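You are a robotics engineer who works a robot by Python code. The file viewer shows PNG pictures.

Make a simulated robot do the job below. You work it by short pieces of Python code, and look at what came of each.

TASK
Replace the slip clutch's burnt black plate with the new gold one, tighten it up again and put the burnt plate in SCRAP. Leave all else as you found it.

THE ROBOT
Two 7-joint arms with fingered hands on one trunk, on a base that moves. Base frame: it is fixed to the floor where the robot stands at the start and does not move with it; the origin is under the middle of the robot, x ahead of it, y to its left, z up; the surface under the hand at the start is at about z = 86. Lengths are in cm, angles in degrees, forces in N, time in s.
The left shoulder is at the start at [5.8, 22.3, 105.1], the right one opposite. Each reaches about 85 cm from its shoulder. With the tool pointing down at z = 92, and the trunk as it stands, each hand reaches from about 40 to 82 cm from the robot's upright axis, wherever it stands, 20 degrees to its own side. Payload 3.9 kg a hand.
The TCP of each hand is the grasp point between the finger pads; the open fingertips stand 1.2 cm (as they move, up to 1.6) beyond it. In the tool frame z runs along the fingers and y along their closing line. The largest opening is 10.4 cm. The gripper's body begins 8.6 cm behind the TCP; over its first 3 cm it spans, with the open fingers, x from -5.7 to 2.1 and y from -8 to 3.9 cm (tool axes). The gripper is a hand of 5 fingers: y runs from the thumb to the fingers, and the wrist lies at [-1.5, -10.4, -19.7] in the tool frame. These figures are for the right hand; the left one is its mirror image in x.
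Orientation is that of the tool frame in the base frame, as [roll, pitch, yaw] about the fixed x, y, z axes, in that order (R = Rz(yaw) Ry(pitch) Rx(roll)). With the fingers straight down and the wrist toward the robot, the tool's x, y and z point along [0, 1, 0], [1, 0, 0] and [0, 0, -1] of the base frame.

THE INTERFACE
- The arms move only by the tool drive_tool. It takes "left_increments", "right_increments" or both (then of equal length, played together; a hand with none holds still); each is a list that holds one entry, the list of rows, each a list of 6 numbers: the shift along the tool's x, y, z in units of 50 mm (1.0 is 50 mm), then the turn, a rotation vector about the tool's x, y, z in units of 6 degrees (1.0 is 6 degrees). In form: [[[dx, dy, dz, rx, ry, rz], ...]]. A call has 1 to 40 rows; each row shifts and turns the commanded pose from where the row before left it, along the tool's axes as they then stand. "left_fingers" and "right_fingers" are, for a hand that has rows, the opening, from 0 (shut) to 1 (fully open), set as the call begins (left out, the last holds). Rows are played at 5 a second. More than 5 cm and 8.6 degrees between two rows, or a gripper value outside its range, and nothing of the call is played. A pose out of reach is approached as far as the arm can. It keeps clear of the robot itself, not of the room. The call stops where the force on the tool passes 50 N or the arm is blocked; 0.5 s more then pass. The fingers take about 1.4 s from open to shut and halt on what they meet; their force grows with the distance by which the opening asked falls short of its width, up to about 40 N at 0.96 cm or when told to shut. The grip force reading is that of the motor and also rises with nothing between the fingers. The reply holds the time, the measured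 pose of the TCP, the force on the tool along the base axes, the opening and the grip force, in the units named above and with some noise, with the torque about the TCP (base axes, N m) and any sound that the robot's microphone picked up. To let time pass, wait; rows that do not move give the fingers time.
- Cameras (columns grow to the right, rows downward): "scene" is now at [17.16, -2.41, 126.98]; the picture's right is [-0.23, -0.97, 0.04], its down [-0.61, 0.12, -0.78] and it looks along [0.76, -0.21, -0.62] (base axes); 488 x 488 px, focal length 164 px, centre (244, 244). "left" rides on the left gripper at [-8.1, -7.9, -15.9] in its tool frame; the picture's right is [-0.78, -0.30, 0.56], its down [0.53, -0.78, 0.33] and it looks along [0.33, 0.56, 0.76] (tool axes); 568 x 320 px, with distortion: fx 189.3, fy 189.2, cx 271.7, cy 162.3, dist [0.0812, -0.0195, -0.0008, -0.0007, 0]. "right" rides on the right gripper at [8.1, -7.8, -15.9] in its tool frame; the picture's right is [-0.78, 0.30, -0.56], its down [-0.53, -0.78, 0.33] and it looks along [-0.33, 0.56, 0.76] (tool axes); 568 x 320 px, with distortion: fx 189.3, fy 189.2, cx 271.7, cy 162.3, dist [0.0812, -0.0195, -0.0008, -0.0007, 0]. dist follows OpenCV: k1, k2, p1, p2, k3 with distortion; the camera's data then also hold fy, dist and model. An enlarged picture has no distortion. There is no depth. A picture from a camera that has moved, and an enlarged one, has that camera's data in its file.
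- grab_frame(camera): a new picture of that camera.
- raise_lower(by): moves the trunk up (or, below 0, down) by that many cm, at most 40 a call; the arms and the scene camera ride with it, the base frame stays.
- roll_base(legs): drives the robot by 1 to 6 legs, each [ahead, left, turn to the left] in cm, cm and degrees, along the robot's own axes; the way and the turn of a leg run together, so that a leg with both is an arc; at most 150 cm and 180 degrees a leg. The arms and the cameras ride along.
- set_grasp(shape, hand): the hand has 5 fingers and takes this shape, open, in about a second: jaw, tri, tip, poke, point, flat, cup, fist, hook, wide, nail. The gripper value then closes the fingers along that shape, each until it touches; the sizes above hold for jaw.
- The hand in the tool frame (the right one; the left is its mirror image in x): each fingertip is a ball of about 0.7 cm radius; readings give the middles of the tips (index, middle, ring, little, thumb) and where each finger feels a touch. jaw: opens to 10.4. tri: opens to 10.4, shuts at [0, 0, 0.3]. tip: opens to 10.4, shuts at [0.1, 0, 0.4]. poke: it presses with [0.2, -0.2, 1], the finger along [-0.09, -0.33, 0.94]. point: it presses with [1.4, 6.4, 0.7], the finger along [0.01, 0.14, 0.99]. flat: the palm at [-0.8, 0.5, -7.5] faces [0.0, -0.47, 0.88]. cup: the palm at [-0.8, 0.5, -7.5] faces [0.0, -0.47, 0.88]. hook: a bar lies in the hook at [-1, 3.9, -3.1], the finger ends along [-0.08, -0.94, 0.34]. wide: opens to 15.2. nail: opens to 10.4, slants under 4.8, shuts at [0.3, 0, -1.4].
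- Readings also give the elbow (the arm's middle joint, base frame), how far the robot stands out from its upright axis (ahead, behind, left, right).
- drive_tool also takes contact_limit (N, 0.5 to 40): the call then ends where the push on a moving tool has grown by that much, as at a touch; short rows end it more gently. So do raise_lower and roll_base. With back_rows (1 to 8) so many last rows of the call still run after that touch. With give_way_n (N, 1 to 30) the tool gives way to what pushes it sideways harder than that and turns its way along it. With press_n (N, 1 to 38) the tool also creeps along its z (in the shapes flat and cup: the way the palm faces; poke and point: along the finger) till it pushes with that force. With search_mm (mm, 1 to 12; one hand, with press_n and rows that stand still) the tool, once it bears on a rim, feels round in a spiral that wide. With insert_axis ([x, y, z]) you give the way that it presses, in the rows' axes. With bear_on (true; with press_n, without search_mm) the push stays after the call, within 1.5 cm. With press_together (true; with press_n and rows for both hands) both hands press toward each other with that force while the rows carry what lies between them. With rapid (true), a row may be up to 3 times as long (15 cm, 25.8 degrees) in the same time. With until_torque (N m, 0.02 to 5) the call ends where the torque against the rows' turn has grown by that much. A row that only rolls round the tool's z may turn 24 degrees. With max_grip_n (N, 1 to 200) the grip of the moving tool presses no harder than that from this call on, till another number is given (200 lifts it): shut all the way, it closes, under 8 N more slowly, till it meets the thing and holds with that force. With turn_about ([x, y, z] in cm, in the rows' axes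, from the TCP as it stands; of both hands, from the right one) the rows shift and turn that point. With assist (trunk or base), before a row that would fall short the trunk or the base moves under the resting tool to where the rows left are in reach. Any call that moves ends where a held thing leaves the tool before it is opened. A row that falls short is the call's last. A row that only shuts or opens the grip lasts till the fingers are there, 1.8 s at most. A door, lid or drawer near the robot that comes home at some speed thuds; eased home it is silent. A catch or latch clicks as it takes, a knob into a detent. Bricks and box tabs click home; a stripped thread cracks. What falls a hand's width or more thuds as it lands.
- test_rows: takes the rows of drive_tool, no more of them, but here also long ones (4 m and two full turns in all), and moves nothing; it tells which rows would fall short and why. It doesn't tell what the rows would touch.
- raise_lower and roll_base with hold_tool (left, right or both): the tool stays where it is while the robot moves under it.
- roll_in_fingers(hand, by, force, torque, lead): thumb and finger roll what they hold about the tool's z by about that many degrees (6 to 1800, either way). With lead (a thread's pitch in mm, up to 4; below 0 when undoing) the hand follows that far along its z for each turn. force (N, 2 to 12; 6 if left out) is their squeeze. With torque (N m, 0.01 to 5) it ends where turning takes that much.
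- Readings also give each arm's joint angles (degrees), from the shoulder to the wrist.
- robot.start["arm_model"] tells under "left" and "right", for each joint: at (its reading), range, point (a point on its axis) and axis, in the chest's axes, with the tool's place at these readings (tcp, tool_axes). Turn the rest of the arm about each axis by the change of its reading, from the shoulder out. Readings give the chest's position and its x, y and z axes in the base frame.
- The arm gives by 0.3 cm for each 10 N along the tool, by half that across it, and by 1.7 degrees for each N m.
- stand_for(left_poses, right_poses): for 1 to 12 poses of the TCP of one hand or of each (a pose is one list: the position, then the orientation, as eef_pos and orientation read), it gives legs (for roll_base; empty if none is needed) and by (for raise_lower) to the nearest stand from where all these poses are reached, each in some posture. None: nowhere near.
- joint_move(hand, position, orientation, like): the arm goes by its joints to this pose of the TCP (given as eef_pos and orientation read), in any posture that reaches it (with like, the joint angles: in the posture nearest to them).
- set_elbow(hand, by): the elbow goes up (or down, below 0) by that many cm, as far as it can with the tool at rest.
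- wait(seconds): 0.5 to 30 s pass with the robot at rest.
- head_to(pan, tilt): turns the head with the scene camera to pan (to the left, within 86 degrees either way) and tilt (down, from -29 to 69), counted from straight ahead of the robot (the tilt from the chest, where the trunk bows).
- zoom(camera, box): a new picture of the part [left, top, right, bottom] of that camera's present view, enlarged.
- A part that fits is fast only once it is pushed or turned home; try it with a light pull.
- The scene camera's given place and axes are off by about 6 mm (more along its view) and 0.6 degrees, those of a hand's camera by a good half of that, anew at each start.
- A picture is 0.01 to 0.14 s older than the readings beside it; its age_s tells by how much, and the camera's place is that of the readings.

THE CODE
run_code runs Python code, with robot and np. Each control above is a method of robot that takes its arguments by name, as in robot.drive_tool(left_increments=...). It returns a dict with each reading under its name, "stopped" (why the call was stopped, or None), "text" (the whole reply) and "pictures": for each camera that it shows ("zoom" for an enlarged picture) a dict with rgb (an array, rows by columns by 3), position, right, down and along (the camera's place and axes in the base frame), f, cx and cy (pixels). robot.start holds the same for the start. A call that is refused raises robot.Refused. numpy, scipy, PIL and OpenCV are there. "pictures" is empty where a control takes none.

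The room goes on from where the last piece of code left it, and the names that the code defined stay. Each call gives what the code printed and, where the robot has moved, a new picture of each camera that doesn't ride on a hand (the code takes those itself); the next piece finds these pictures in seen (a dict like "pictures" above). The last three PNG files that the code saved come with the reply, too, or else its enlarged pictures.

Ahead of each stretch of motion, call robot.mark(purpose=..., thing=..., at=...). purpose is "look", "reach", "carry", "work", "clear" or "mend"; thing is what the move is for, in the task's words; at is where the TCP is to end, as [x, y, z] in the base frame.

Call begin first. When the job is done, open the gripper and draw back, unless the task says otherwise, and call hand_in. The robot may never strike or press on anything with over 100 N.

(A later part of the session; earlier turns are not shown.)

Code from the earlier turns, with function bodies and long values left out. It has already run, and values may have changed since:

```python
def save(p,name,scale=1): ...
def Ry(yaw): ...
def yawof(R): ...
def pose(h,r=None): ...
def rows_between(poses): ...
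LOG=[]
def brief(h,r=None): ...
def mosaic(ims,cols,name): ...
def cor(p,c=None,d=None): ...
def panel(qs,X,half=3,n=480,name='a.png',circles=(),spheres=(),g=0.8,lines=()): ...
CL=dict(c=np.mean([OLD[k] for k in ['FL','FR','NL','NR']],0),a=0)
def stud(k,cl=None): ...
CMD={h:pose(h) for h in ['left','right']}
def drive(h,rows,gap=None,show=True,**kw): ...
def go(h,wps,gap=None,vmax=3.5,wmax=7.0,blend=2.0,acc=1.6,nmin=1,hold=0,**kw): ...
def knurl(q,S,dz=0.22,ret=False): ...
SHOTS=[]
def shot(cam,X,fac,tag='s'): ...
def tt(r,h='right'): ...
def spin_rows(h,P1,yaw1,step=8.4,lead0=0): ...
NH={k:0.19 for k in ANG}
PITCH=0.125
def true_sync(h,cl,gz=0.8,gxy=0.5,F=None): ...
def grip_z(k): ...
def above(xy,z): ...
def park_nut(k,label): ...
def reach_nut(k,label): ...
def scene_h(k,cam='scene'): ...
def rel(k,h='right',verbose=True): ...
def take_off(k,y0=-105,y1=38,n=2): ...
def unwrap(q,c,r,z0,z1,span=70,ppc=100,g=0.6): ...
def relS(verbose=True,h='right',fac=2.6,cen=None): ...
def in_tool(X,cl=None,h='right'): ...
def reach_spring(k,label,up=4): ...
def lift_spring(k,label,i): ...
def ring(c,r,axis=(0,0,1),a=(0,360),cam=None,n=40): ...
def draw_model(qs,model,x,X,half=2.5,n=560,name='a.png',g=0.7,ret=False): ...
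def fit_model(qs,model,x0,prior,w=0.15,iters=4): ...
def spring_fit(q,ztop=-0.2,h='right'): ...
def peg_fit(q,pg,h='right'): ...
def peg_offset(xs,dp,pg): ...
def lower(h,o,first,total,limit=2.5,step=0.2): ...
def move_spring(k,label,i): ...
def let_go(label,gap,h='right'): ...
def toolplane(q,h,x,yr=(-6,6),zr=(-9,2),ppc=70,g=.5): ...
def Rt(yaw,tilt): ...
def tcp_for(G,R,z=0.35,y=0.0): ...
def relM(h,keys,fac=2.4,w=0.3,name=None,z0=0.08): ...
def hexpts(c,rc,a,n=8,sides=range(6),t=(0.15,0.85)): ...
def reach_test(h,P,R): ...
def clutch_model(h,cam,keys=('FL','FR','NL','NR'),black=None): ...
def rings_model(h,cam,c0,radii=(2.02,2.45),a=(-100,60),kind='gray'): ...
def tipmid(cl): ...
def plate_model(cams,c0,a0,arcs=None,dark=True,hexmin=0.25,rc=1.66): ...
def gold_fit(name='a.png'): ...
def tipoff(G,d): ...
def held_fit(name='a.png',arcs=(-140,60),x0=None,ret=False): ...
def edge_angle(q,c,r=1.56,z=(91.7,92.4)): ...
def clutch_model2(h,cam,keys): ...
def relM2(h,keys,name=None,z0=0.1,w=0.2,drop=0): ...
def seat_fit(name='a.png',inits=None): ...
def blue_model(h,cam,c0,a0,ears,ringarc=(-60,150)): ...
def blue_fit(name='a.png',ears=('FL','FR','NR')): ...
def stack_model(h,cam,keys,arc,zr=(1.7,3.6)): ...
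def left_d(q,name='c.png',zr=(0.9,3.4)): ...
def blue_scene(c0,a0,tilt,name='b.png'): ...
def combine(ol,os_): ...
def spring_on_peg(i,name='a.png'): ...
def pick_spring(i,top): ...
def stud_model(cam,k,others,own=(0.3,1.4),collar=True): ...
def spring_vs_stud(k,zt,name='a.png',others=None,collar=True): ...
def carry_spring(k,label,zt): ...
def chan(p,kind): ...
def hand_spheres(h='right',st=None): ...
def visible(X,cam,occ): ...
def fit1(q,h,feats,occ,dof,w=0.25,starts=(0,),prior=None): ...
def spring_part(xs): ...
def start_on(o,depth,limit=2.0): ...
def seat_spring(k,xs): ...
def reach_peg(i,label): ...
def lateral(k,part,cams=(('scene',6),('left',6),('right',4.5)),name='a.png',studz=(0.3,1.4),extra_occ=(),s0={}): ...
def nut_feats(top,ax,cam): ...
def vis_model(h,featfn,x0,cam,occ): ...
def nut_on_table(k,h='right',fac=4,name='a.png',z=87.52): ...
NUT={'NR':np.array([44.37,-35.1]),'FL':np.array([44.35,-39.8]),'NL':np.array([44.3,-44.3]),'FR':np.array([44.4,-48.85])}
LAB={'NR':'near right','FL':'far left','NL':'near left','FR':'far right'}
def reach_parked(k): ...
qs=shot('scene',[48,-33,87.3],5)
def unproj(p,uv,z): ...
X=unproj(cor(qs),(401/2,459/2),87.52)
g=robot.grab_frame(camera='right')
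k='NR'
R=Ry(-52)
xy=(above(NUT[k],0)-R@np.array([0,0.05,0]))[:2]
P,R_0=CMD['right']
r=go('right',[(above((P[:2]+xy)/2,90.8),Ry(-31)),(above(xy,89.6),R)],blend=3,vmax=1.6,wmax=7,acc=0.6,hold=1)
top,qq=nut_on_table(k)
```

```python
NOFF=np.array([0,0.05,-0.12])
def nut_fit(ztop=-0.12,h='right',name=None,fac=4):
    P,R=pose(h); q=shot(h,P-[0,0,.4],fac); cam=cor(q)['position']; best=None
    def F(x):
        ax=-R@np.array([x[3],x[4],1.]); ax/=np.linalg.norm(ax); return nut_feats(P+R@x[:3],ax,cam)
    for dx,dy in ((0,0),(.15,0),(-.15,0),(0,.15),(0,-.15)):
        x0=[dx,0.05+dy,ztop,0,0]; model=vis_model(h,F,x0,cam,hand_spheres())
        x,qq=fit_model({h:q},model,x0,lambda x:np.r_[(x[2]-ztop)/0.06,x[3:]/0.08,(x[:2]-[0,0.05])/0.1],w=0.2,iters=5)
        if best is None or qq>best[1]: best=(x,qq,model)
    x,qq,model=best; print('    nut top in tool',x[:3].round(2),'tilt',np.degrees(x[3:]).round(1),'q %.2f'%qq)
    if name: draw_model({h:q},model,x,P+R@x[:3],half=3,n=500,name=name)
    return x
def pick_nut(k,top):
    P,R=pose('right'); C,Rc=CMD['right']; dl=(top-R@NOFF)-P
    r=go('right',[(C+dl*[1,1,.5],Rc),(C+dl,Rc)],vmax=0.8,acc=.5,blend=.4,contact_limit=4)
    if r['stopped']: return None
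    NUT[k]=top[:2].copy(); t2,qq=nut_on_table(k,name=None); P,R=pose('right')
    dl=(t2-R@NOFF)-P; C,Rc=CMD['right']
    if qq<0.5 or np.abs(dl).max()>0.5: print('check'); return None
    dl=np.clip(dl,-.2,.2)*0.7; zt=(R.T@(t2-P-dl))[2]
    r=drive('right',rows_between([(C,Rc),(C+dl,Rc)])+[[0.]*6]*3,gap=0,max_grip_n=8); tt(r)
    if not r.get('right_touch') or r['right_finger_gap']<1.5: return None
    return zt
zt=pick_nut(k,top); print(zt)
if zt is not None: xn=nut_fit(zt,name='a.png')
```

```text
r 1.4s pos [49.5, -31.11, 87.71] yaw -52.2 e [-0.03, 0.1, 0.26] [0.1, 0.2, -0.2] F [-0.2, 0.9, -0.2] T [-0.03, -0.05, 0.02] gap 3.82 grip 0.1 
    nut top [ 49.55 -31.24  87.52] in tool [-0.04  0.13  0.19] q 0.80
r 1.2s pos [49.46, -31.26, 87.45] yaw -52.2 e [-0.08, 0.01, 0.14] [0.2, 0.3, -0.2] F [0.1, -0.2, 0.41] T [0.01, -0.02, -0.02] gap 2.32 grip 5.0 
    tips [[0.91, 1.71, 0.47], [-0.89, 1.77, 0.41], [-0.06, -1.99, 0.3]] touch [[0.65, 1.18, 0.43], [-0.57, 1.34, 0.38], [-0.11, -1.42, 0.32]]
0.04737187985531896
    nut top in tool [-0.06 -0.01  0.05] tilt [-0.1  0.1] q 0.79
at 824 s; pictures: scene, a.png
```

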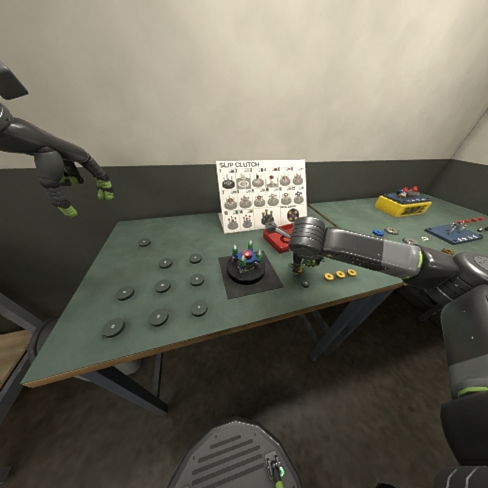

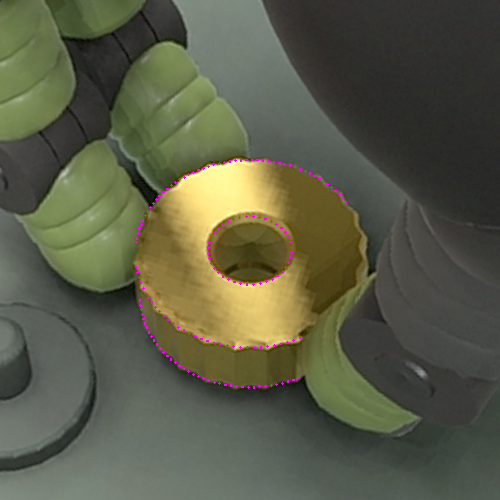

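```python
NY=36
def carry_nut(k,xn,zt):
    S=stud(k); R=Ry(NY); xy=(S-R@np.r_[xn[:2],0])[:2]; P,R_0=CMD['right']; y0=yawof(R_0)
    robot.mark(purpose='carry',thing=LAB[k]+' nut',at=[xy[0],xy[1],96.8])
    zs=S[2]+1.05+1.45+zt
    wps=[(P+[0,0,5],Ry(y0+(NY-y0)*.05)),(above(P[:2]*.65+xy*.35,100.8),Ry(y0+(NY-y0)*.55)),(above(xy,100.8),R),(above(xy,zs),R)]
    r=go('right',wps,blend=3,vmax=3.0,wmax=8,acc=0.7,hold=1); tt(r); return not r['stopped']
def nut_part(xn):
    P,R=pose('right'); top=P+R@xn[:3]; ax=-R@np.array([xn[3],xn[4],1.]); ax/=np.linalg.norm(ax); bot=top-1.45*ax
    return lambda cam:(bot,nut_feats(top,ax,cam),[(top-.45*ax+.95*np.array([np.cos(t),np.sin(t),0]),.6) for t in np.arange(0,6.28,.52)]+[(top-ax*z,.7) for z in (.5,.95)])
ok=carry_nut(k,xn,zt)
xn=nut_fit(zt,name='b.png')
o=lateral(k,nut_part(xn),studz=(0.25,1.15)); print(o)
cl=relS()
```

```text
r 4.5s pos [51.38, -16.97, 98.73] yaw 35.7 e [-0.03, 0.09, 0.07] [0.2, 0.2, -0.3] F [0.4, 0.6, -1.6] T [-0.01, 0.03, -0.03] gap 2.18 grip 8.1 
    tips [[0.91, 1.71, 0.47], [-0.82, 1.82, 0.3], [-0.05, -1.85, 0.27]] touch [[0.67, 1.22, 0.46], [-0.67, 1.27, 0.44], [-0.17, -1.42, 0.3]]
    nut top in tool [-0.05 -0.01  0.05] tilt [ 0.4 -0.3] q 0.73
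    scene: lateral 0.10 along [-0.39 -0.92] (stud 0.01 q0.62 n32; part -0.01 dz 0.04 q0.68 n169)
    left: unusable (np.float64(0.625), 32) (np.float64(0.3006134969325153), 163)
    right: lateral 0.10 along [-0.18 -0.98] (stud 0.01 q0.89 n18; part 0.01 dz -0.00 q0.72 n159)
    offset [ 0.07 -0.13] (by readings [ 0.07 -0.18] ) resid [-0.1  0.2  0.   0.4]
[ 0.072 -0.129 -1.048]
    seen ['FL', 'NL', 'C'] d [-0.08  0.    0.05] res 0.4
at 828 s; pictures: scene, b.png, a.png
```

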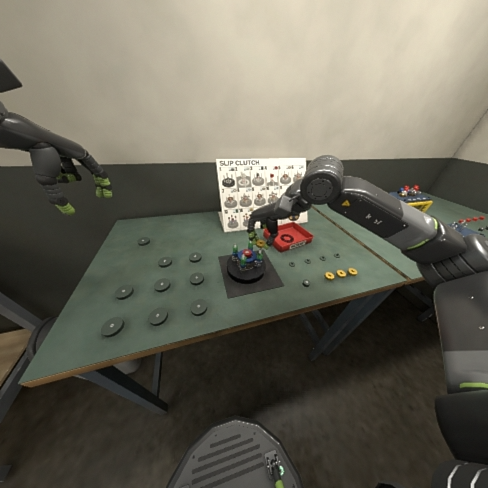

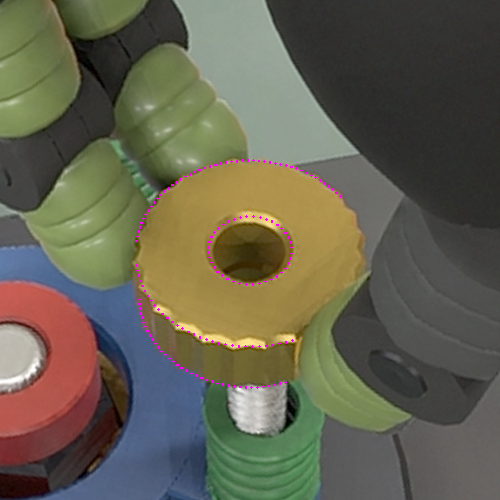

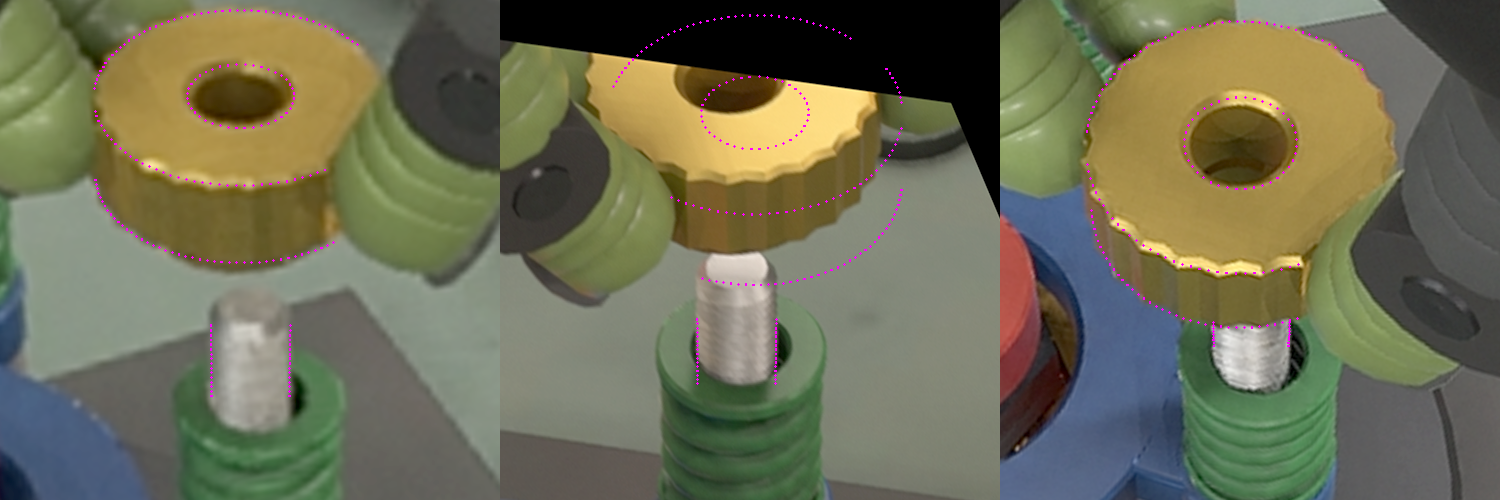

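```python
def fit2(q,h,feats,occ,dof,starts,w=0.2,prior=None):
    cam=cor(q)['position']; fs=[]
    for X,N,kind,pol in feats:
        idx=np.where(visible(X,cam,occ))[0]
        fs+=[(X[run],N[run],kind,pol) for run in np.split(idx,np.where(np.diff(idx)>1)[0]+1) if len(run)>=4]
    if not fs: return None
    dof=np.array(dof); model=lambda x:[(h,X+x@dof,N,kind,pol) for X,N,kind,pol in fs]; best=None
    for x0 in starts:
        x,qq=fit_model({h:q},model,np.array(x0,float),prior or (lambda x:x/0.5),w=w,iters=5)
        if best is None or qq>best[1]+0.01: best=(x,qq)
    return best[0],best[1],sum(len(f[0]) for f in fs),model(best[0])
def lateral_nut(k,xn,name='a.png',s0={}):
    part=nut_part(xn); S=stud(k); occ=hand_spheres(); A=[];b=[];ims=[];dzs={}
    for h,fac in (('scene',6),('left',5),('right',4.2)):
        q=shot(h,S+[0,0,1.3],fac); cam=cor(q)['position']; v=(S-cam)*[1,1,0]; v/=np.linalg.norm(v); l=np.array([v[1],-v[0],0]); c,feats,pocc=part(cam)
        st,w={'scene':((0,),0.1),'left':((-.24,-.12,0),0.12),'right':((0,.12,-.12),0.14)}[h]
        if h in s0: st,w=(s0[h],),0.07
        sf=[(S+sg*.385*l-np.linspace(.25,1.15,16)[:,None]*[0,0,1.],np.tile(sg*l,(16,1)),'gray' if h=='right' else 'B',0 if h=='scene' else -1) for sg in (1,-1)]
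        a=fit2(q,h,sf,occ+pocc,[l],[[s] for s in st],w=w)
        ps={'scene':[(0,0),(.12,0),(-.12,0)],'left':[(x,z) for x in (-.25,-.1,.05) for z in (0.05,.25)],'right':[(0,0)]}[h]
        p_=fit2(q,h,feats,occ,[l,[0,0,1]],ps,w=0.2)
        ms=(a[3] if a else [])+(p_[3] if p_ else []); ims+=draw_model({h:q},lambda _:ms,None,S+[0,0,.9],half=2.4,n=500,ret=True)
        if a and p_ and a[1]>0.45 and p_[1]>0.5 and a[2]>=12:
            e=l@(S-c)+a[0][0]-p_[0][0]; s_=0.025/min(a[1],p_[1]); A.append(l[:2]/s_); b.append(e/s_); print('    %s: lateral %.2f along %s (stud %.2f q%.2f n%d; part %.2f dz %.2f q%.2f)'%(h,e,l[:2].round(2),a[0][0],a[1],a[2],p_[0][0],p_[0][1],p_[1]))
        else: print('    %s: unusable'%h,a and (a[0],a[1],a[2]),p_ and (p_[0],p_[1]))
    cl=relS(); o0=(stud(k,cl)-c)[:2]; sg=.06 if cl['n']>=2 else .15; A+=[[1/sg,0],[0,1/sg]]; b+=list(o0/sg)
    o=np.linalg.lstsq(np.array(A),np.array(b),rcond=None)[0]; res=np.array(A)@o-np.array(b); print('    offset',o.round(2),'(by other studs',o0.round(2),') resid',res.round(1))
    mosaic(ims,len(ims),name); del SHOTS[:-30]; return np.r_[o,S[2]+.07-c[2]],np.abs(res).max()
o,res=lateral_nut(k,xn); print(o)
```

```text
scene: lateral 0.08 along [-0.39 -0.92] (stud -0.01 q0.81 n32; part -0.01 dz 0.04 q0.64)
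    left: unusable (array([-0.125]), np.float64(0.625), 32) (array([-0.196,  0.457]), np.float64(0.4601226993865031))
    right: lateral 0.10 along [-0.18 -0.98] (stud 0.01 q0.83 n18; part 0.01 dz 0.00 q0.73)
    seen ['FL', 'NL', 'C'] d [-0.08  0.    0.05] res 0.5
    offset [-0.02 -0.09] (by other studs [-0.03 -0.11] ) resid [ 0.4 -0.2  0.2  0.2]
[-0.021 -0.094 -1.048]
at 828 s; pictures: a.png
```

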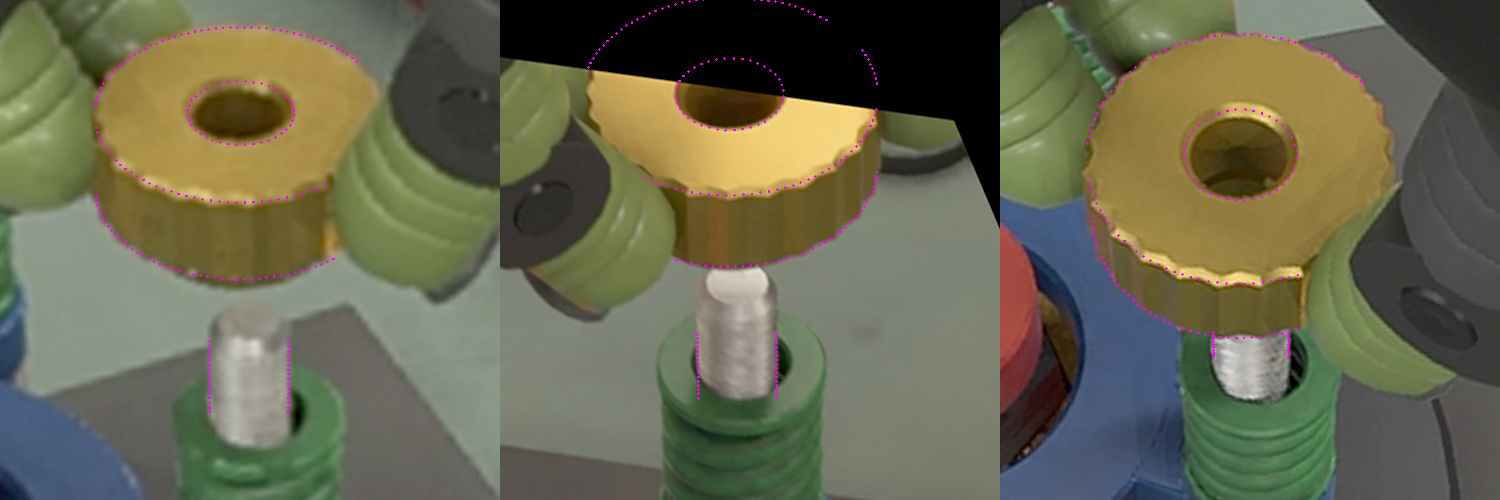

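```python
r=start_on(o,1.05,limit=2.5); tt(r)
def held_h(k,zt,name='a.png'):
    x=nut_fit(zt); NH[k]=1.0; cl=rel(k); P,R=pose('right'); top=P+R@x[:3]; d=top-stud(k,cl); print('    nut top minus stud top',d.round(2),'scene',scene_h(k))
    if name: panel({h:shot(h,stud(k),f) for h,f in (('scene',6),('left',6),('right',4.2))},stud(k),half=2.6,n=500,name=name)
    return x,cl,d
x,cl,d=held_h(k,zt)
```

```text
r 3.1s pos [51.6, -17.11, 96.82] yaw 35.7 e [0.21, 0.05, 0.26] [0.2, 0.2, -0.3] F [-0.3, 0.8, 1.5] T [0.01, 0.01, -0.08] gap 2.26 grip 8.0 STOP: stopped in row 12 (right hand): the force on the tool changed by as much as was asked; the commanded pose now lies on the row's line, as far along as the tool got
    tips [[0.89, 1.57, 0.39], [-0.83, 1.7, 0.4], [-0.11, -2.12, 0.2]] touch [[0.77, 1.12, 0.35], [-0.65, 1.26, 0.36], [-0.08, -1.33, 0.18]]
    nut top in tool [-0.09 -0.04  0.04] tilt [-0.3  0.3] q 0.73
    seen ['FL', 'NL', 'C', 'nut'] d [ 0.13 -0.09  0.06] stud in tool [-0.06 -0.09  0.65] h 0.66 res 4.8
    nut top minus stud top [0.06 0.   0.61] scene (0.775, 0.73, 0.01)
at 831 s; pictures: scene, a.png
```

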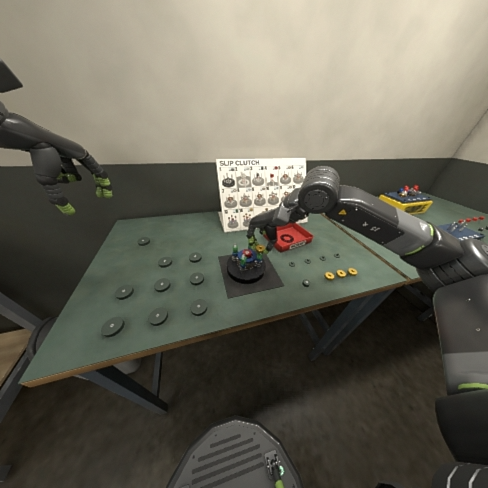

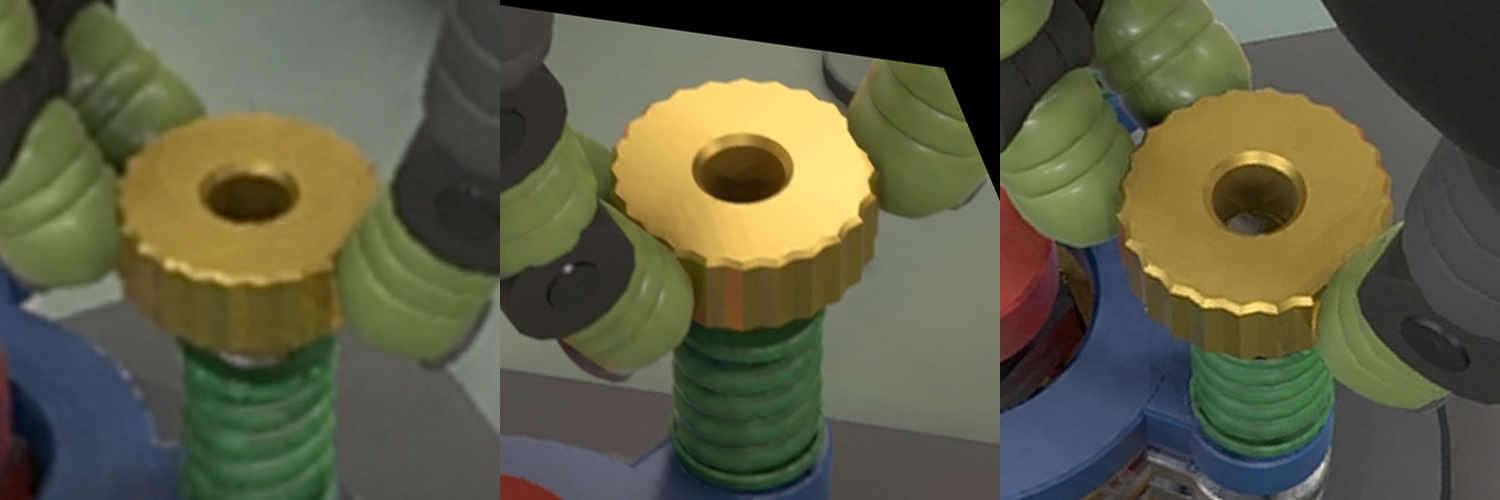

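```python
NH[k]=0.71; TURN={kk:0 for kk in NH}
CMD['right']=(pose('right')[0]-(cl['c']-CL['c'])*[.8,.8,1]-np.array(r['right_force'])*[.025,.025,.03],CMD['right'][1])
def screw(k,y1=-105,push=0.0,force=8,limit=0.2,lead0=1,z=None):
    y0=yawof(CMD['right'][1]); drop=PITCH*(y0-y1)/360; z=CMD['right'][0][2] if z is None else z
    r=drive('right',spin_rows('right',above(stud(k),z-drop-push),y1,lead0=lead0),gap=0,max_grip_n=force,until_torque=limit)
    dy=y0-yawof(pose('right')[1]); TURN[k]+=dy; NH[k]-=PITCH*dy/360
    cl=rel(k); sh=scene_h(k); print('    turned %.0f expected h %.2f'%(TURN[k],NH[k]),'scene',sh)
    true_sync('right',cl,gz=0.7,gxy=0.3,F=r['right_force']); return r,cl,sh
robot.mark(purpose='work',thing='near right nut',at=[*stud(k)[:2],96.3])
r,cl,sh=screw(k,push=0.08,lead0=0); tt(r)
panel({h:shot(h,stud(k),f) for h,f in (('scene',6),('left',6),('right',4.2))},stud(k),half=2.6,n=500)
```

```text
r 4.1s pos [51.45, -17.2, 96.7] yaw -104.9 e [0.01, -0.08, 0.11] [-0.4, -0.2, 0.1] F [3.7, -0.4, 1.8] T [-0.04, -0.02, 0.02] gap 2.25 grip 7.7 
    seen ['FR', 'C', 'nut'] d [ 0.07 -0.09  0.01] stud in tool [ 0.06 -0.01  0.58] h 0.62 res 1.1
    turned 141 expected h 0.66 scene (0.3375, 0.69, 0.03)
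    tips [[0.86, 1.69, 0.4], [-0.95, 1.72, 0.41], [0.01, -1.91, 0.27]] touch [[0.7, 1.2, 0.33], [-0.64, 1.2, 0.49], [0.08, -1.32, 0.34]]
at 835 s; pictures: scene, a.png
```

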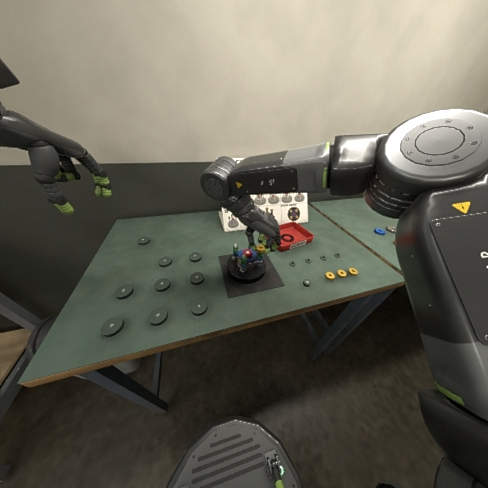

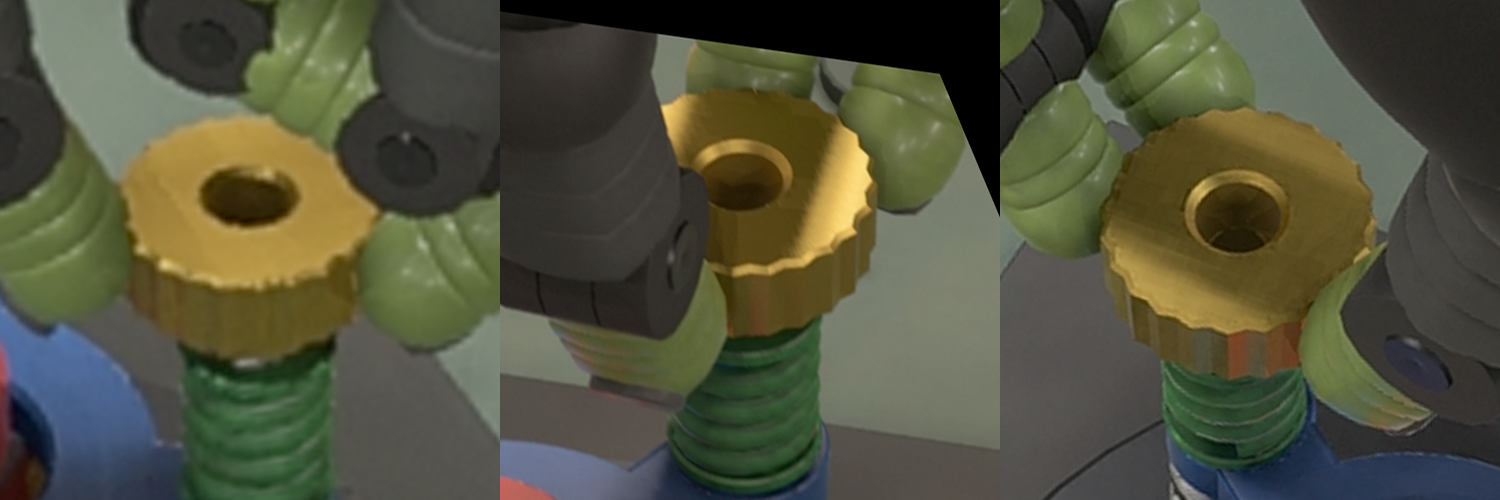

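```python
def wind(k,y0=38,gap=3.6,dz=0.0):
    r=drive('right',spin_rows('right',above(stud(k),grip_z(k)+dz),y0,lead0=1),gap=gap,show=False)
    if r['stopped']: brief('right'); return False
    cl=rel(k,verbose=False); P,R=pose('right'); e=R.T@(stud(k,cl)-P)
    print('  wound: stud in tool',e.round(2),'h',cl['h'] and round(cl['h'],2),'scene',scene_h(k),'F',r['right_force'])
    if np.abs(e[:2]).max()>0.35: return False
    true_sync('right',cl,gz=0.0,gxy=0.3); return True
def run_down(k,n,push=0.03):
    for i in range(n):
        if not wind(k): print('HALT'); return False
        r,cl,sh=screw(k,push=push)
        if r['stopped'] or np.linalg.norm(r['right_force'])>9 or np.abs(cl['c']-CL['c']).max()>0.35: print('HALT'); return False
    return True
ok=run_down(k,3)
```

```text
wound: stud in tool [-0.08 -0.01  0.52] h 0.64 scene (0.675, 0.71, 0.03) F [1.0, 0.7, -0.4]
r 4.8s pos [51.37, -17.31, 96.69] yaw -105.2 e [-0.07, -0.19, 0.12] [-0.6, -0.0, -0.2] F [4.1, -0.4, 0.0] T [-0.02, -0.01, 0.04] gap 2.17 grip 7.6 
    seen ['FR', 'C', 'nut'] d [-0.01 -0.19  0.08] stud in tool [ 0.05 -0.02  0.5 ] h 0.61 res 0.4
    turned 284 expected h 0.61 scene (0.4, 0.62, 0.0)
  wound: stud in tool [-0.08  0.04  0.47] h 0.6 scene (0.675, 0.66, 0.01) F [0.7, 0.5, -0.6]
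r 4.6s pos [51.5, -17.12, 96.73] yaw -105.1 e [0.06, -0.0, 0.21] [-0.5, -0.3, -0.1] F [2.6, -0.7, -0.6] T [0.02, 0.0, -0.02] gap 2.07 grip 8.0 
    seen ['FR', 'C', 'nut'] d [ 0.08 -0.06  0.09] stud in tool [0.03 0.05 0.53] h 0.57 res 0.8
    turned 427 expected h 0.56 scene (0.175, 1.24, 0.15)
  wound: stud in tool [-0.03  0.07  0.48] h 0.55 scene (0.725, 0.61, 0.01) F [0.0, -0.4, -0.8]
r 4.7s pos [51.41, -17.1, 96.72] yaw -104.9 e [-0.03, 0.02, 0.25] [-0.4, -0.1, 0.1] F [1.1, -0.1, 0.2] T [-0.02, -0.01, 0.05] gap 2.22 grip 7.7 
    seen ['FR', 'C', 'nut'] d [-0.   -0.03  0.07] stud in tool [0.03 0.03 0.54] h 0.52 res 0.6
    turned 570 expected h 0.51 scene (0.4375, 0.54, 0.04)
at 866 s; pictures: scene, 1220_zoom.png, 1223_zoom.png, 1225_zoom.png
```

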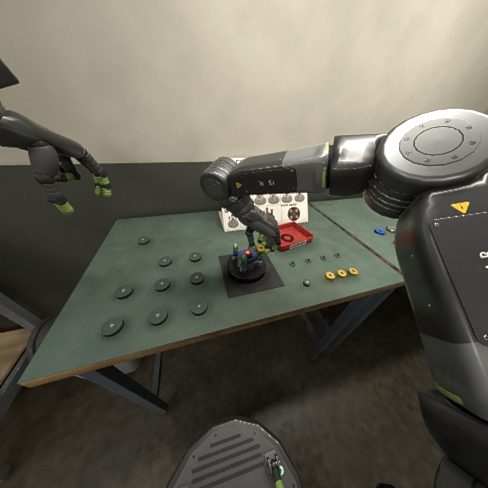

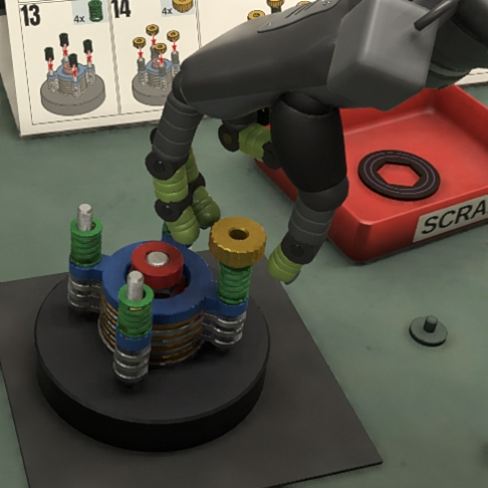

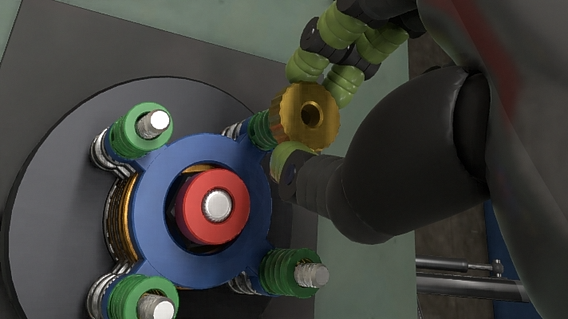

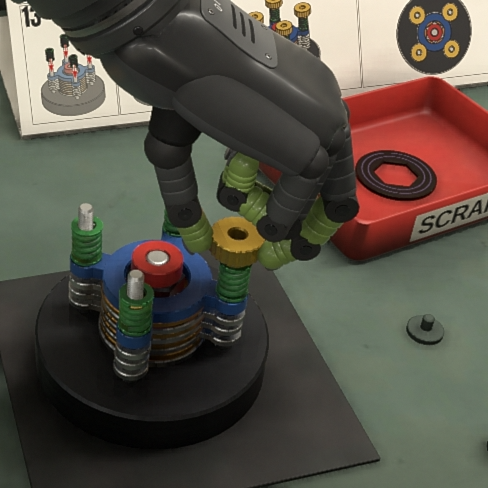

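```python
def run_down(k,n,push=0.03,limit=0.14):
    for i in range(n):
        if not wind(k): print('HALT'); return 'halt'
        r,cl,sh=screw(k,push=push,limit=limit)
        if r['stopped']: return 'stop'
        if -r['right_torque'][2]<-0.12: return 'torque'
        if np.linalg.norm(r['right_force'])>9 or np.abs(cl['c']-CL['c']).max()>0.35: print('HALT'); return 'halt'
        if NH[k]<0.17: return 'deep'
    return 'on'
st_=run_down(k,7); print(st_); tt(LOG[-1])
panel({h:shot(h,stud(k),f) for h,f in (('scene',6),('left',6),('right',4.2))},stud(k)-[0,0,.5],half=2.6,n=500)
```

```text
wound: stud in tool [-0.12  0.04  0.42] h 0.52 scene (0.6125, 0.54, 0.02) F [0.0, -0.1, 0.9]
r 4.8s pos [51.36, -17.11, 96.64] yaw -105.1 e [-0.08, 0.01, 0.22] [-0.4, -0.1, -0.1] F [4.1, -0.7, 0.2] T [-0.01, -0.01, 0.0] gap 1.97 grip 7.8 
    seen ['FR', 'C', 'nut'] d [-0.07 -0.    0.11] stud in tool [0.01 0.   0.42] h 0.48 res 0.7
    turned 713 expected h 0.46 scene (0.4, 0.5, 0.04)
  wound: stud in tool [0.01 0.07 0.5 ] h 0.49 scene (0.5875, 0.5, 0.03) F [0.4, 0.4, -0.3]
r 4.8s pos [51.27, -17.17, 96.49] yaw -104.9 e [-0.17, -0.05, 0.12] [-0.3, -0.0, 0.1] F [3.3, -1.4, 0.8] T [0.02, -0.01, 0.02] gap 2.1 grip 8.4 
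    seen ['FR', 'C', 'nut'] d [-0.1  -0.08  0.05] stud in tool [0.07 0.01 0.33] h 0.38 res 0.5
    turned 856 expected h 0.41 scene (0.45, 0.44, 0.04)
  wound: stud in tool [-0.01  0.07  0.39] h 0.4 scene (0.625, 0.46, 0.01) F [-0.1, -0.4, -0.1]
r 4.9s pos [51.52, -17.11, 96.53] yaw -105.1 e [0.08, 0.01, 0.21] [-0.3, -0.0, -0.1] F [0.5, -0.1, 0.2] T [-0.02, 0.02, 0.05] gap 1.99 grip 8.4 
    seen ['FR', 'C', 'nut'] d [ 0.14 -0.03  0.06] stud in tool [0.06 0.02 0.36] h 0.36 res 0.3
    turned 999 expected h 0.36 scene (0.4625, 0.41, 0.04)
  wound: stud in tool [-0.04  0.03  0.34] h 0.34 scene (0.6625, 0.4, 0.02) F [-0.9, -0.9, 0.2]
r 4.8s pos [51.51, -17.33, 96.53] yaw -105.1 e [0.07, -0.21, 0.26] [-0.6, -0.4, -0.1] F [4.7, -1.0, 0.2] T [-0.02, 0.01, 0.04] gap 2.01 grip 8.3 
    seen ['FR', 'C', 'nut'] d [ 0.12 -0.2   0.07] stud in tool [ 0.04 -0.03  0.35] h 0.3 res 0.9
    turned 1142 expected h 0.31 scene (0.3875, 0.41, 0.12)
  wound: stud in tool [-0.07 -0.01  0.19] h 0.29 scene (0.7375, 0.35, 0.02) F [-0.7, 0.0, 0.8]
r 5.1s pos [51.59, -17.03, 96.45] yaw -105.4 e [0.15, 0.09, 0.23] [-0.4, 0.0, -0.4] F [4.2, -0.8, -0.3] T [0.0, -0.01, 0.05] gap 2.02 grip 8.4 
    seen ['FR', 'C', 'nut'] d [0.2  0.08 0.09] stud in tool [ 0.04 -0.01  0.25] h 0.27 res 1.0
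    turned 1285 expected h 0.26 scene (0.5375, 0.28, 0.03)
  wound: stud in tool [-0.07  0.06  0.24] h 0.25 scene (0.6875, 0.29, 0.03) F [0.8, 1.2, -0.5]
r 5.0s pos [51.48, -17.18, 96.37] yaw -104.9 e [0.04, -0.06, 0.2] [-0.3, -0.0, 0.1] F [1.2, 0.3, -0.8] T [0.01, 0.0, 0.03] gap 2.08 grip 8.2 
    seen ['FR', 'NR', 'C', 'nut'] d [ 0.11 -0.14  0.07] stud in tool [0.08 0.05 0.19] h 0.21 res 0.3
    turned 1428 expected h 0.21 scene (0.4, 0.23, 0.02)
  wound: stud in tool [-0.04  0.05  0.21] h 0.22 scene (0.425, 0.25, 0.04) F [0.9, 0.6, 0.0]
r 4.8s pos [51.44, -17.03, 96.32] yaw -104.9 e [0.0, 0.09, 0.2] [-0.3, -0.0, 0.1] F [3.4, 1.0, 0.7] T [0.01, -0.03, 0.06] gap 1.9 grip 8.2 
    seen ['FR', 'NR', 'C', 'nut'] d [0.06 0.02 0.04] stud in tool [0.07 0.05 0.17] h 0.15 res 0.3
    turned 1571 expected h 0.16 scene (0.425, 0.19, 0.05)
deep
    tips [[0.86, 1.79, 0.43], [-0.96, 1.72, 0.4], [0.08, -1.75, 0.31]] touch [[0.55, 1.42, 0.34], [-0.65, 1.13, 0.42], [0.08, -1.3, 0.3]]
at 936 s; pictures: scene, a.png
```

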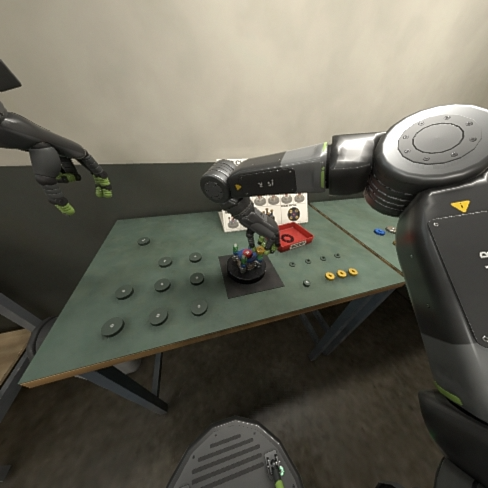

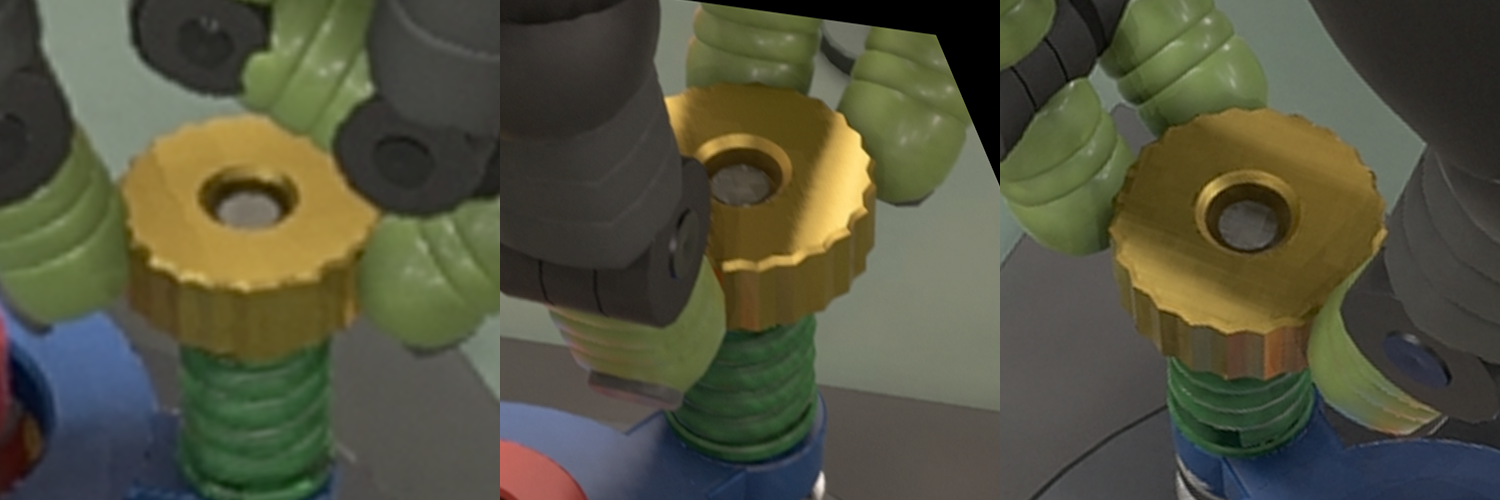

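```python
NH[k]=0.17
ok=wind(k,y0=10,dz=0.02)
def tighten(k,n,limit,close=False,step=4,force=25):
    rows=([[0.]*6]*2 if close else [])+[[0,0,0,0,0,step/6]]*n
    kw=dict(gap=0,max_grip_n=force) if close else {}
    r=drive('right',rows,until_torque=limit,**kw); tt(r)
    cl=rel(k); q=shot('right',stud(k),5)
    try: kn=knurl(q,stud(k,cl),dz=NH[k])
    except Exception as e: kn=None
    print('    knurl',kn,'scene',scene_h(k)); return r,cl
if ok:
    print('knurl before',knurl(shot('right',stud(k),5),stud(k),dz=NH[k]))
    r,cl=tighten(k,8,0.40,close=True)
```

```text
wound: stud in tool [-0.05  0.05  0.17] h 0.14 scene (0.35, 0.2, 0.06) F [-0.3, -0.2, -0.1]
knurl before (6.6, 0.74, 168)
r 2.8s pos [51.41, -17.05, 96.33] yaw -21.8 e [-0.01, 0.05, 0.15] [-0.2, -0.1, 0.2] F [3.8, 3.3, 0.6] T [0.0, -0.06, 0.09] gap 1.74 grip 25.2 
    tips [[1.0, 1.62, 0.38], [-0.63, 1.84, 0.41], [0.1, -1.75, 0.26]] touch [[0.74, 1.39, 0.44], [-0.61, 1.43, 0.4], [0.02, -1.2, 0.27]]
    seen ['FL', 'FR', 'NL', 'NR', 'C', 'nut'] d [ 0.05 -0.09  0.05] stud in tool [-0.12  0.13  0.17] h 0.14 res 2.5
    knurl (9.3, 0.63, 161) scene (0.3625, 1.03, 0.02)
at 944 s; pictures: scene, 1313_zoom.png, 1315_zoom.png, 1317_zoom.png
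```

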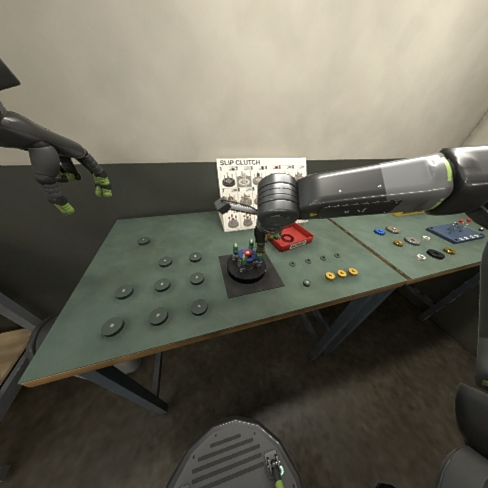

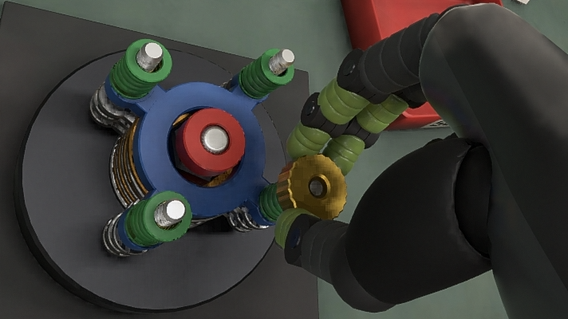

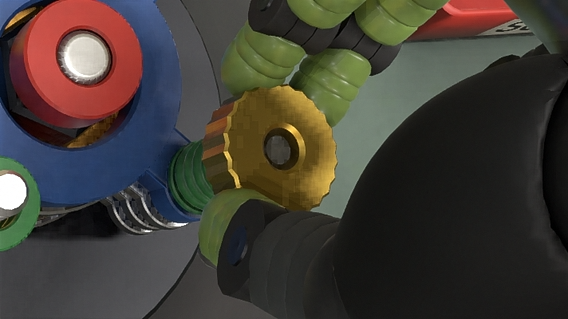

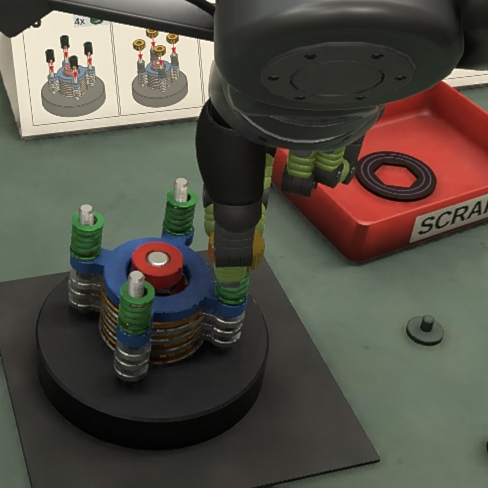

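```python
r,cl=tighten(k,9,0.32)
```

```text
r 2.2s pos [51.5, -17.02, 96.38] yaw -57.7 e [0.08, 0.08, 0.2] [-0.3, -0.3, 0.3] F [4.0, 2.7, 0.0] T [-0.01, -0.03, 0.11] gap 1.75 grip 24.6 
    tips [[1.0, 1.62, 0.38], [-0.63, 1.84, 0.41], [0.05, -1.75, 0.31]] touch [[0.75, 1.29, 0.43], [-0.63, 1.39, 0.43], [-0.02, -1.32, 0.24]]
    seen ['FL', 'FR', 'NL', 'NR', 'nut'] d [ 0.04 -0.05  0.1 ] stud in tool [-0.1   0.11  0.18] h 0.16 res 1.2
    knurl (2.8, 0.68, 147) scene (0.3875, 0.41, 0.17)
at 946 s; pictures: scene, 1321_zoom.png, 1323_zoom.png, 1325_zoom.png
```

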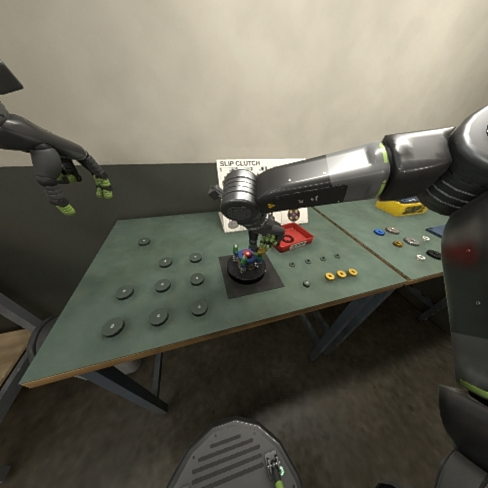

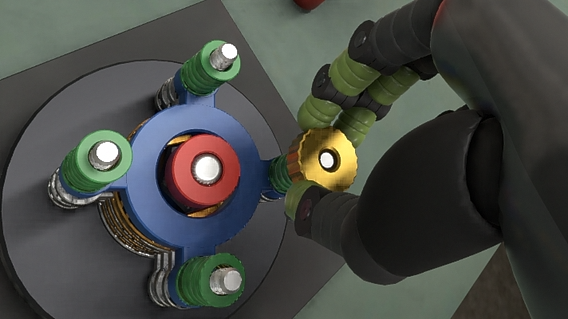

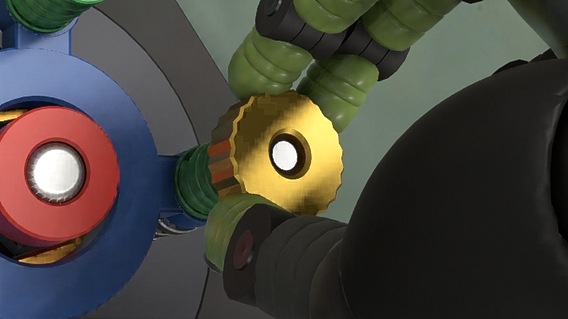

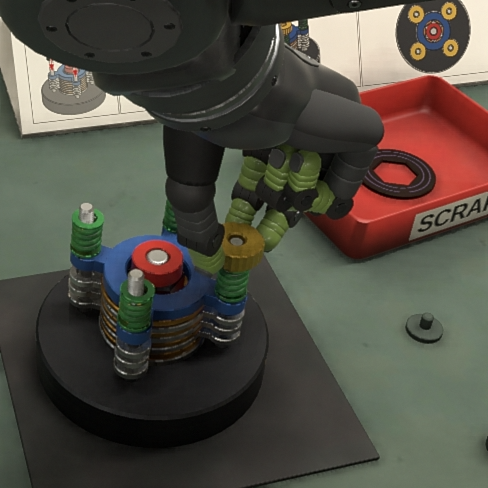

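```python
r,cl=tighten(k,10,0.30)
panel({h:shot(h,stud(k),f) for h,f in (('scene',6),('left',6),('right',4.2))},stud(k)-[0,0,1.5],half=3.2,n=500)
```

```text
r 2.4s pos [51.71, -17.22, 96.32] yaw -97.8 e [0.29, -0.12, 0.14] [-0.5, -0.0, 0.2] F [5.3, 0.3, 0.5] T [0.01, -0.03, 0.06] gap 1.72 grip 24.8 
    tips [[0.93, 1.44, 0.44], [-0.82, 1.71, 0.41], [0.24, -1.69, 0.32]] touch [[0.73, 1.2, 0.38], [-0.72, 1.37, 0.42], [0.1, -1.28, 0.33]]
    seen ['FL', 'FR', 'NR', 'C', 'nut'] d [ 0.19 -0.15  0.05] stud in tool [-0.08  0.05  0.16] h 0.11 res 0.8
    knurl (5.4, 0.68, 137) scene (0.425, 0.13, 0.01)
at 948 s; pictures: scene, a.png
```

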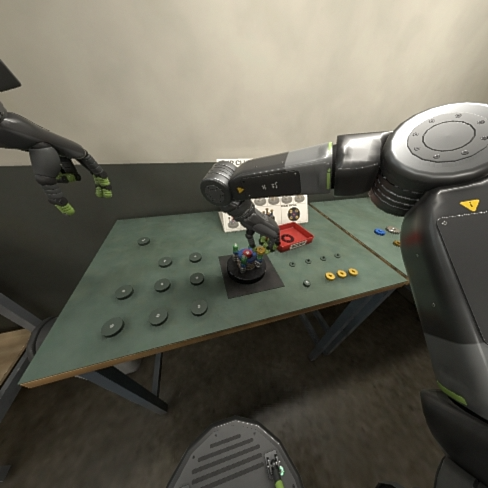

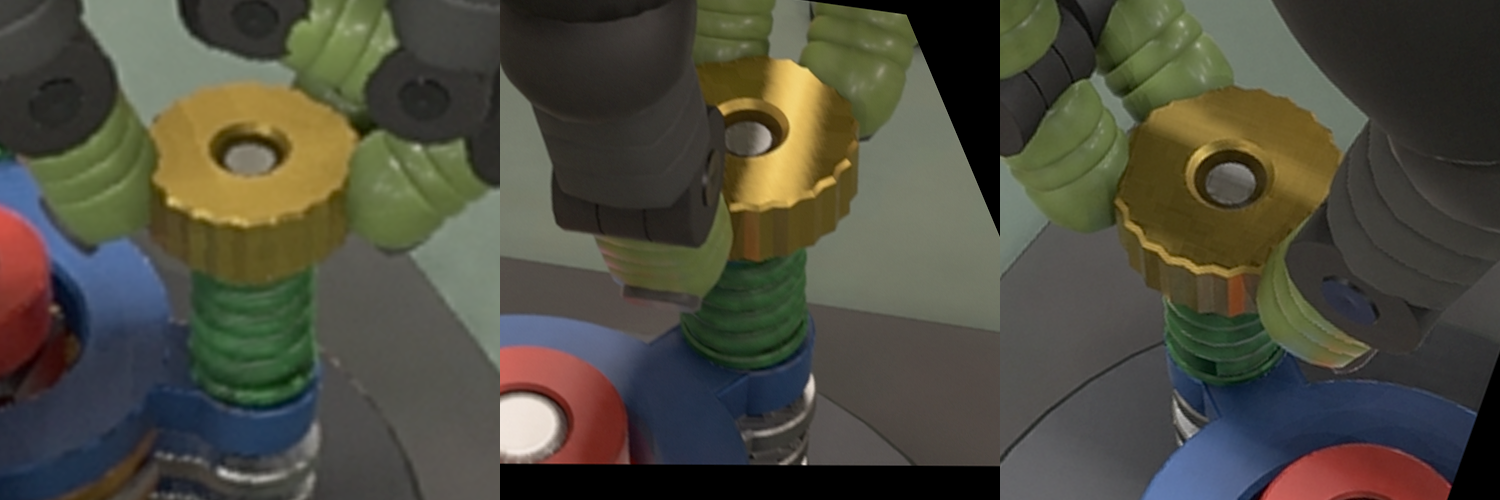

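```python
import os
print(os.getcwd()); fs=sorted(os.listdir('.')); print(len(fs),fs[:20])
big=[(n,type(v).__name__,len(v)) for n,v in globals().items() if isinstance(v,(list,dict)) and len(v)>0 and not n.startswith('_')]
def haspic(v,d=0):
    if isinstance(v,dict):
        if 'rgb' in v: return [v]
        return sum([haspic(x,d+1) for x in v.values()],[]) if d<3 else []
    if isinstance(v,(list,tuple)) and d<3: return sum([haspic(x,d+1) for x in v],[])
    return []
OLD=[]
for n,_,_ in big:
    if n in('LOG','big','OLD'): continue
    ps=haspic(globals()[n])
    if ps: print(n,len(ps),[(p.get('cam'),p.get('st',{}).get('clock')) for p in ps][:8]); OLD+=[(n,p) for p in ps]
```

```text
/workdir/runs/start0
26 ['.link', '.mark', '.new', '.shown', 'Lc.png', 'Lg.png', 'Rc.png', 'a.png', 'b.png', 'c.png', 'card.png', 'card2.png', 'card3.png', 'clutch.png', 'hand.png', 'left.png', 'now.json', 'o_left.png', 'o_right.png', 'o_scene.png']
seen 1 [(None, None)]
Z 15 [(None, None), (None, None), (None, None), (None, None), (None, None), (None, None), (None, None), (None, None)]
p 1 [(None, None)]
CUR 3 [(None, None), (None, None), (None, None)]
q 1 [('left', 813.2)]
ST 3 [(None, None), (None, None), (None, None)]
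VIEWS 33 [('scene', 0.9), ('scene', 0.9), ('left', 0.9), ('left', 0.9), ('right', 0.9), ('right', 0.9), ('scene', 0.9), ('right', 0.9)]
FT 6 [('v', None), ('v', None), ('v', None), ('v', None), ('v', None), ('v', None)]
v 1 [('v', None)]
qb 1 [('right', 5.5)]
q0 1 [('right', 685.9)]
q1 1 [('right', 692.0)]
qs 1 [('scene', 818.6)]
ql 1 [('left', 659.4)]
qr 1 [('right', 69.1)]
qsn 1 [('scene', 711.3)]
cl 1 [('right', 948.2)]
SHOTS 35 [('scene', 895.5), ('right', 900.8), ('scene', 900.8), ('right', 905.6), ('scene', 905.6), ('right', 910.6), ('scene', 910.6), ('right', 915.7)]
ps 35 [('scene', 895.5), ('right', 900.8), ('scene', 900.8), ('right', 905.6), ('scene', 905.6), ('right', 910.6), ('scene', 910.6), ('right', 915.7)]
q2 1 [('right', 813.2)]
st 3 [(None, None), (None, None), (None, None)]
PEGV 2 [('right', 87.8), ('right', 87.8)]
qn 1 [('right', 201.0)]
PARKED 4 [('right', 201.0), ('right', 323.9), ('right', 458.5), ('right', 584.2)]
QFR0 3 [('scene', 464.1), ('left', 464.1), ('right', 464.1)]
qsc 1 [('scene', 584.2)]
qp 1 [('right', 584.2)]
qcl 1 [('scene', 744.5)]
va 1 [('v', None)]
vb 1 [('v', None)]
VA 2 [('v', None), ('v', None)]
qt 1 [('scene', 652.4)]
qs_ 1 [('scene', 659.4)]
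FTL 6 [('v', None), ('v', None), ('v', None), ('v', None), ('v', None), ('v', None)]
v2 1 [('v', None)]
vl 1 [('v', None)]
pl 1 [('left', 659.4)]
QB 2 [('scene', 667.9), ('left', 667.9)]
qg 2 [('scene', 667.9), ('left', 667.9)]
QLB0 1 [('left', 674.4)]
QHUB 1 [('right', 692.0)]
qc 1 [('scene', 692.0)]
vg 2 [('scene', 698.0), ('right', 3.5)]
hf 1 [('right', 716.3)]
qh 1 [('right', 711.3)]
bf 1 [('left', 737.3)]
c2 1 [('left', 737.3)]
g 1 [(None, None)]
at 948 s; pictures: none, as the robot has not moved
```

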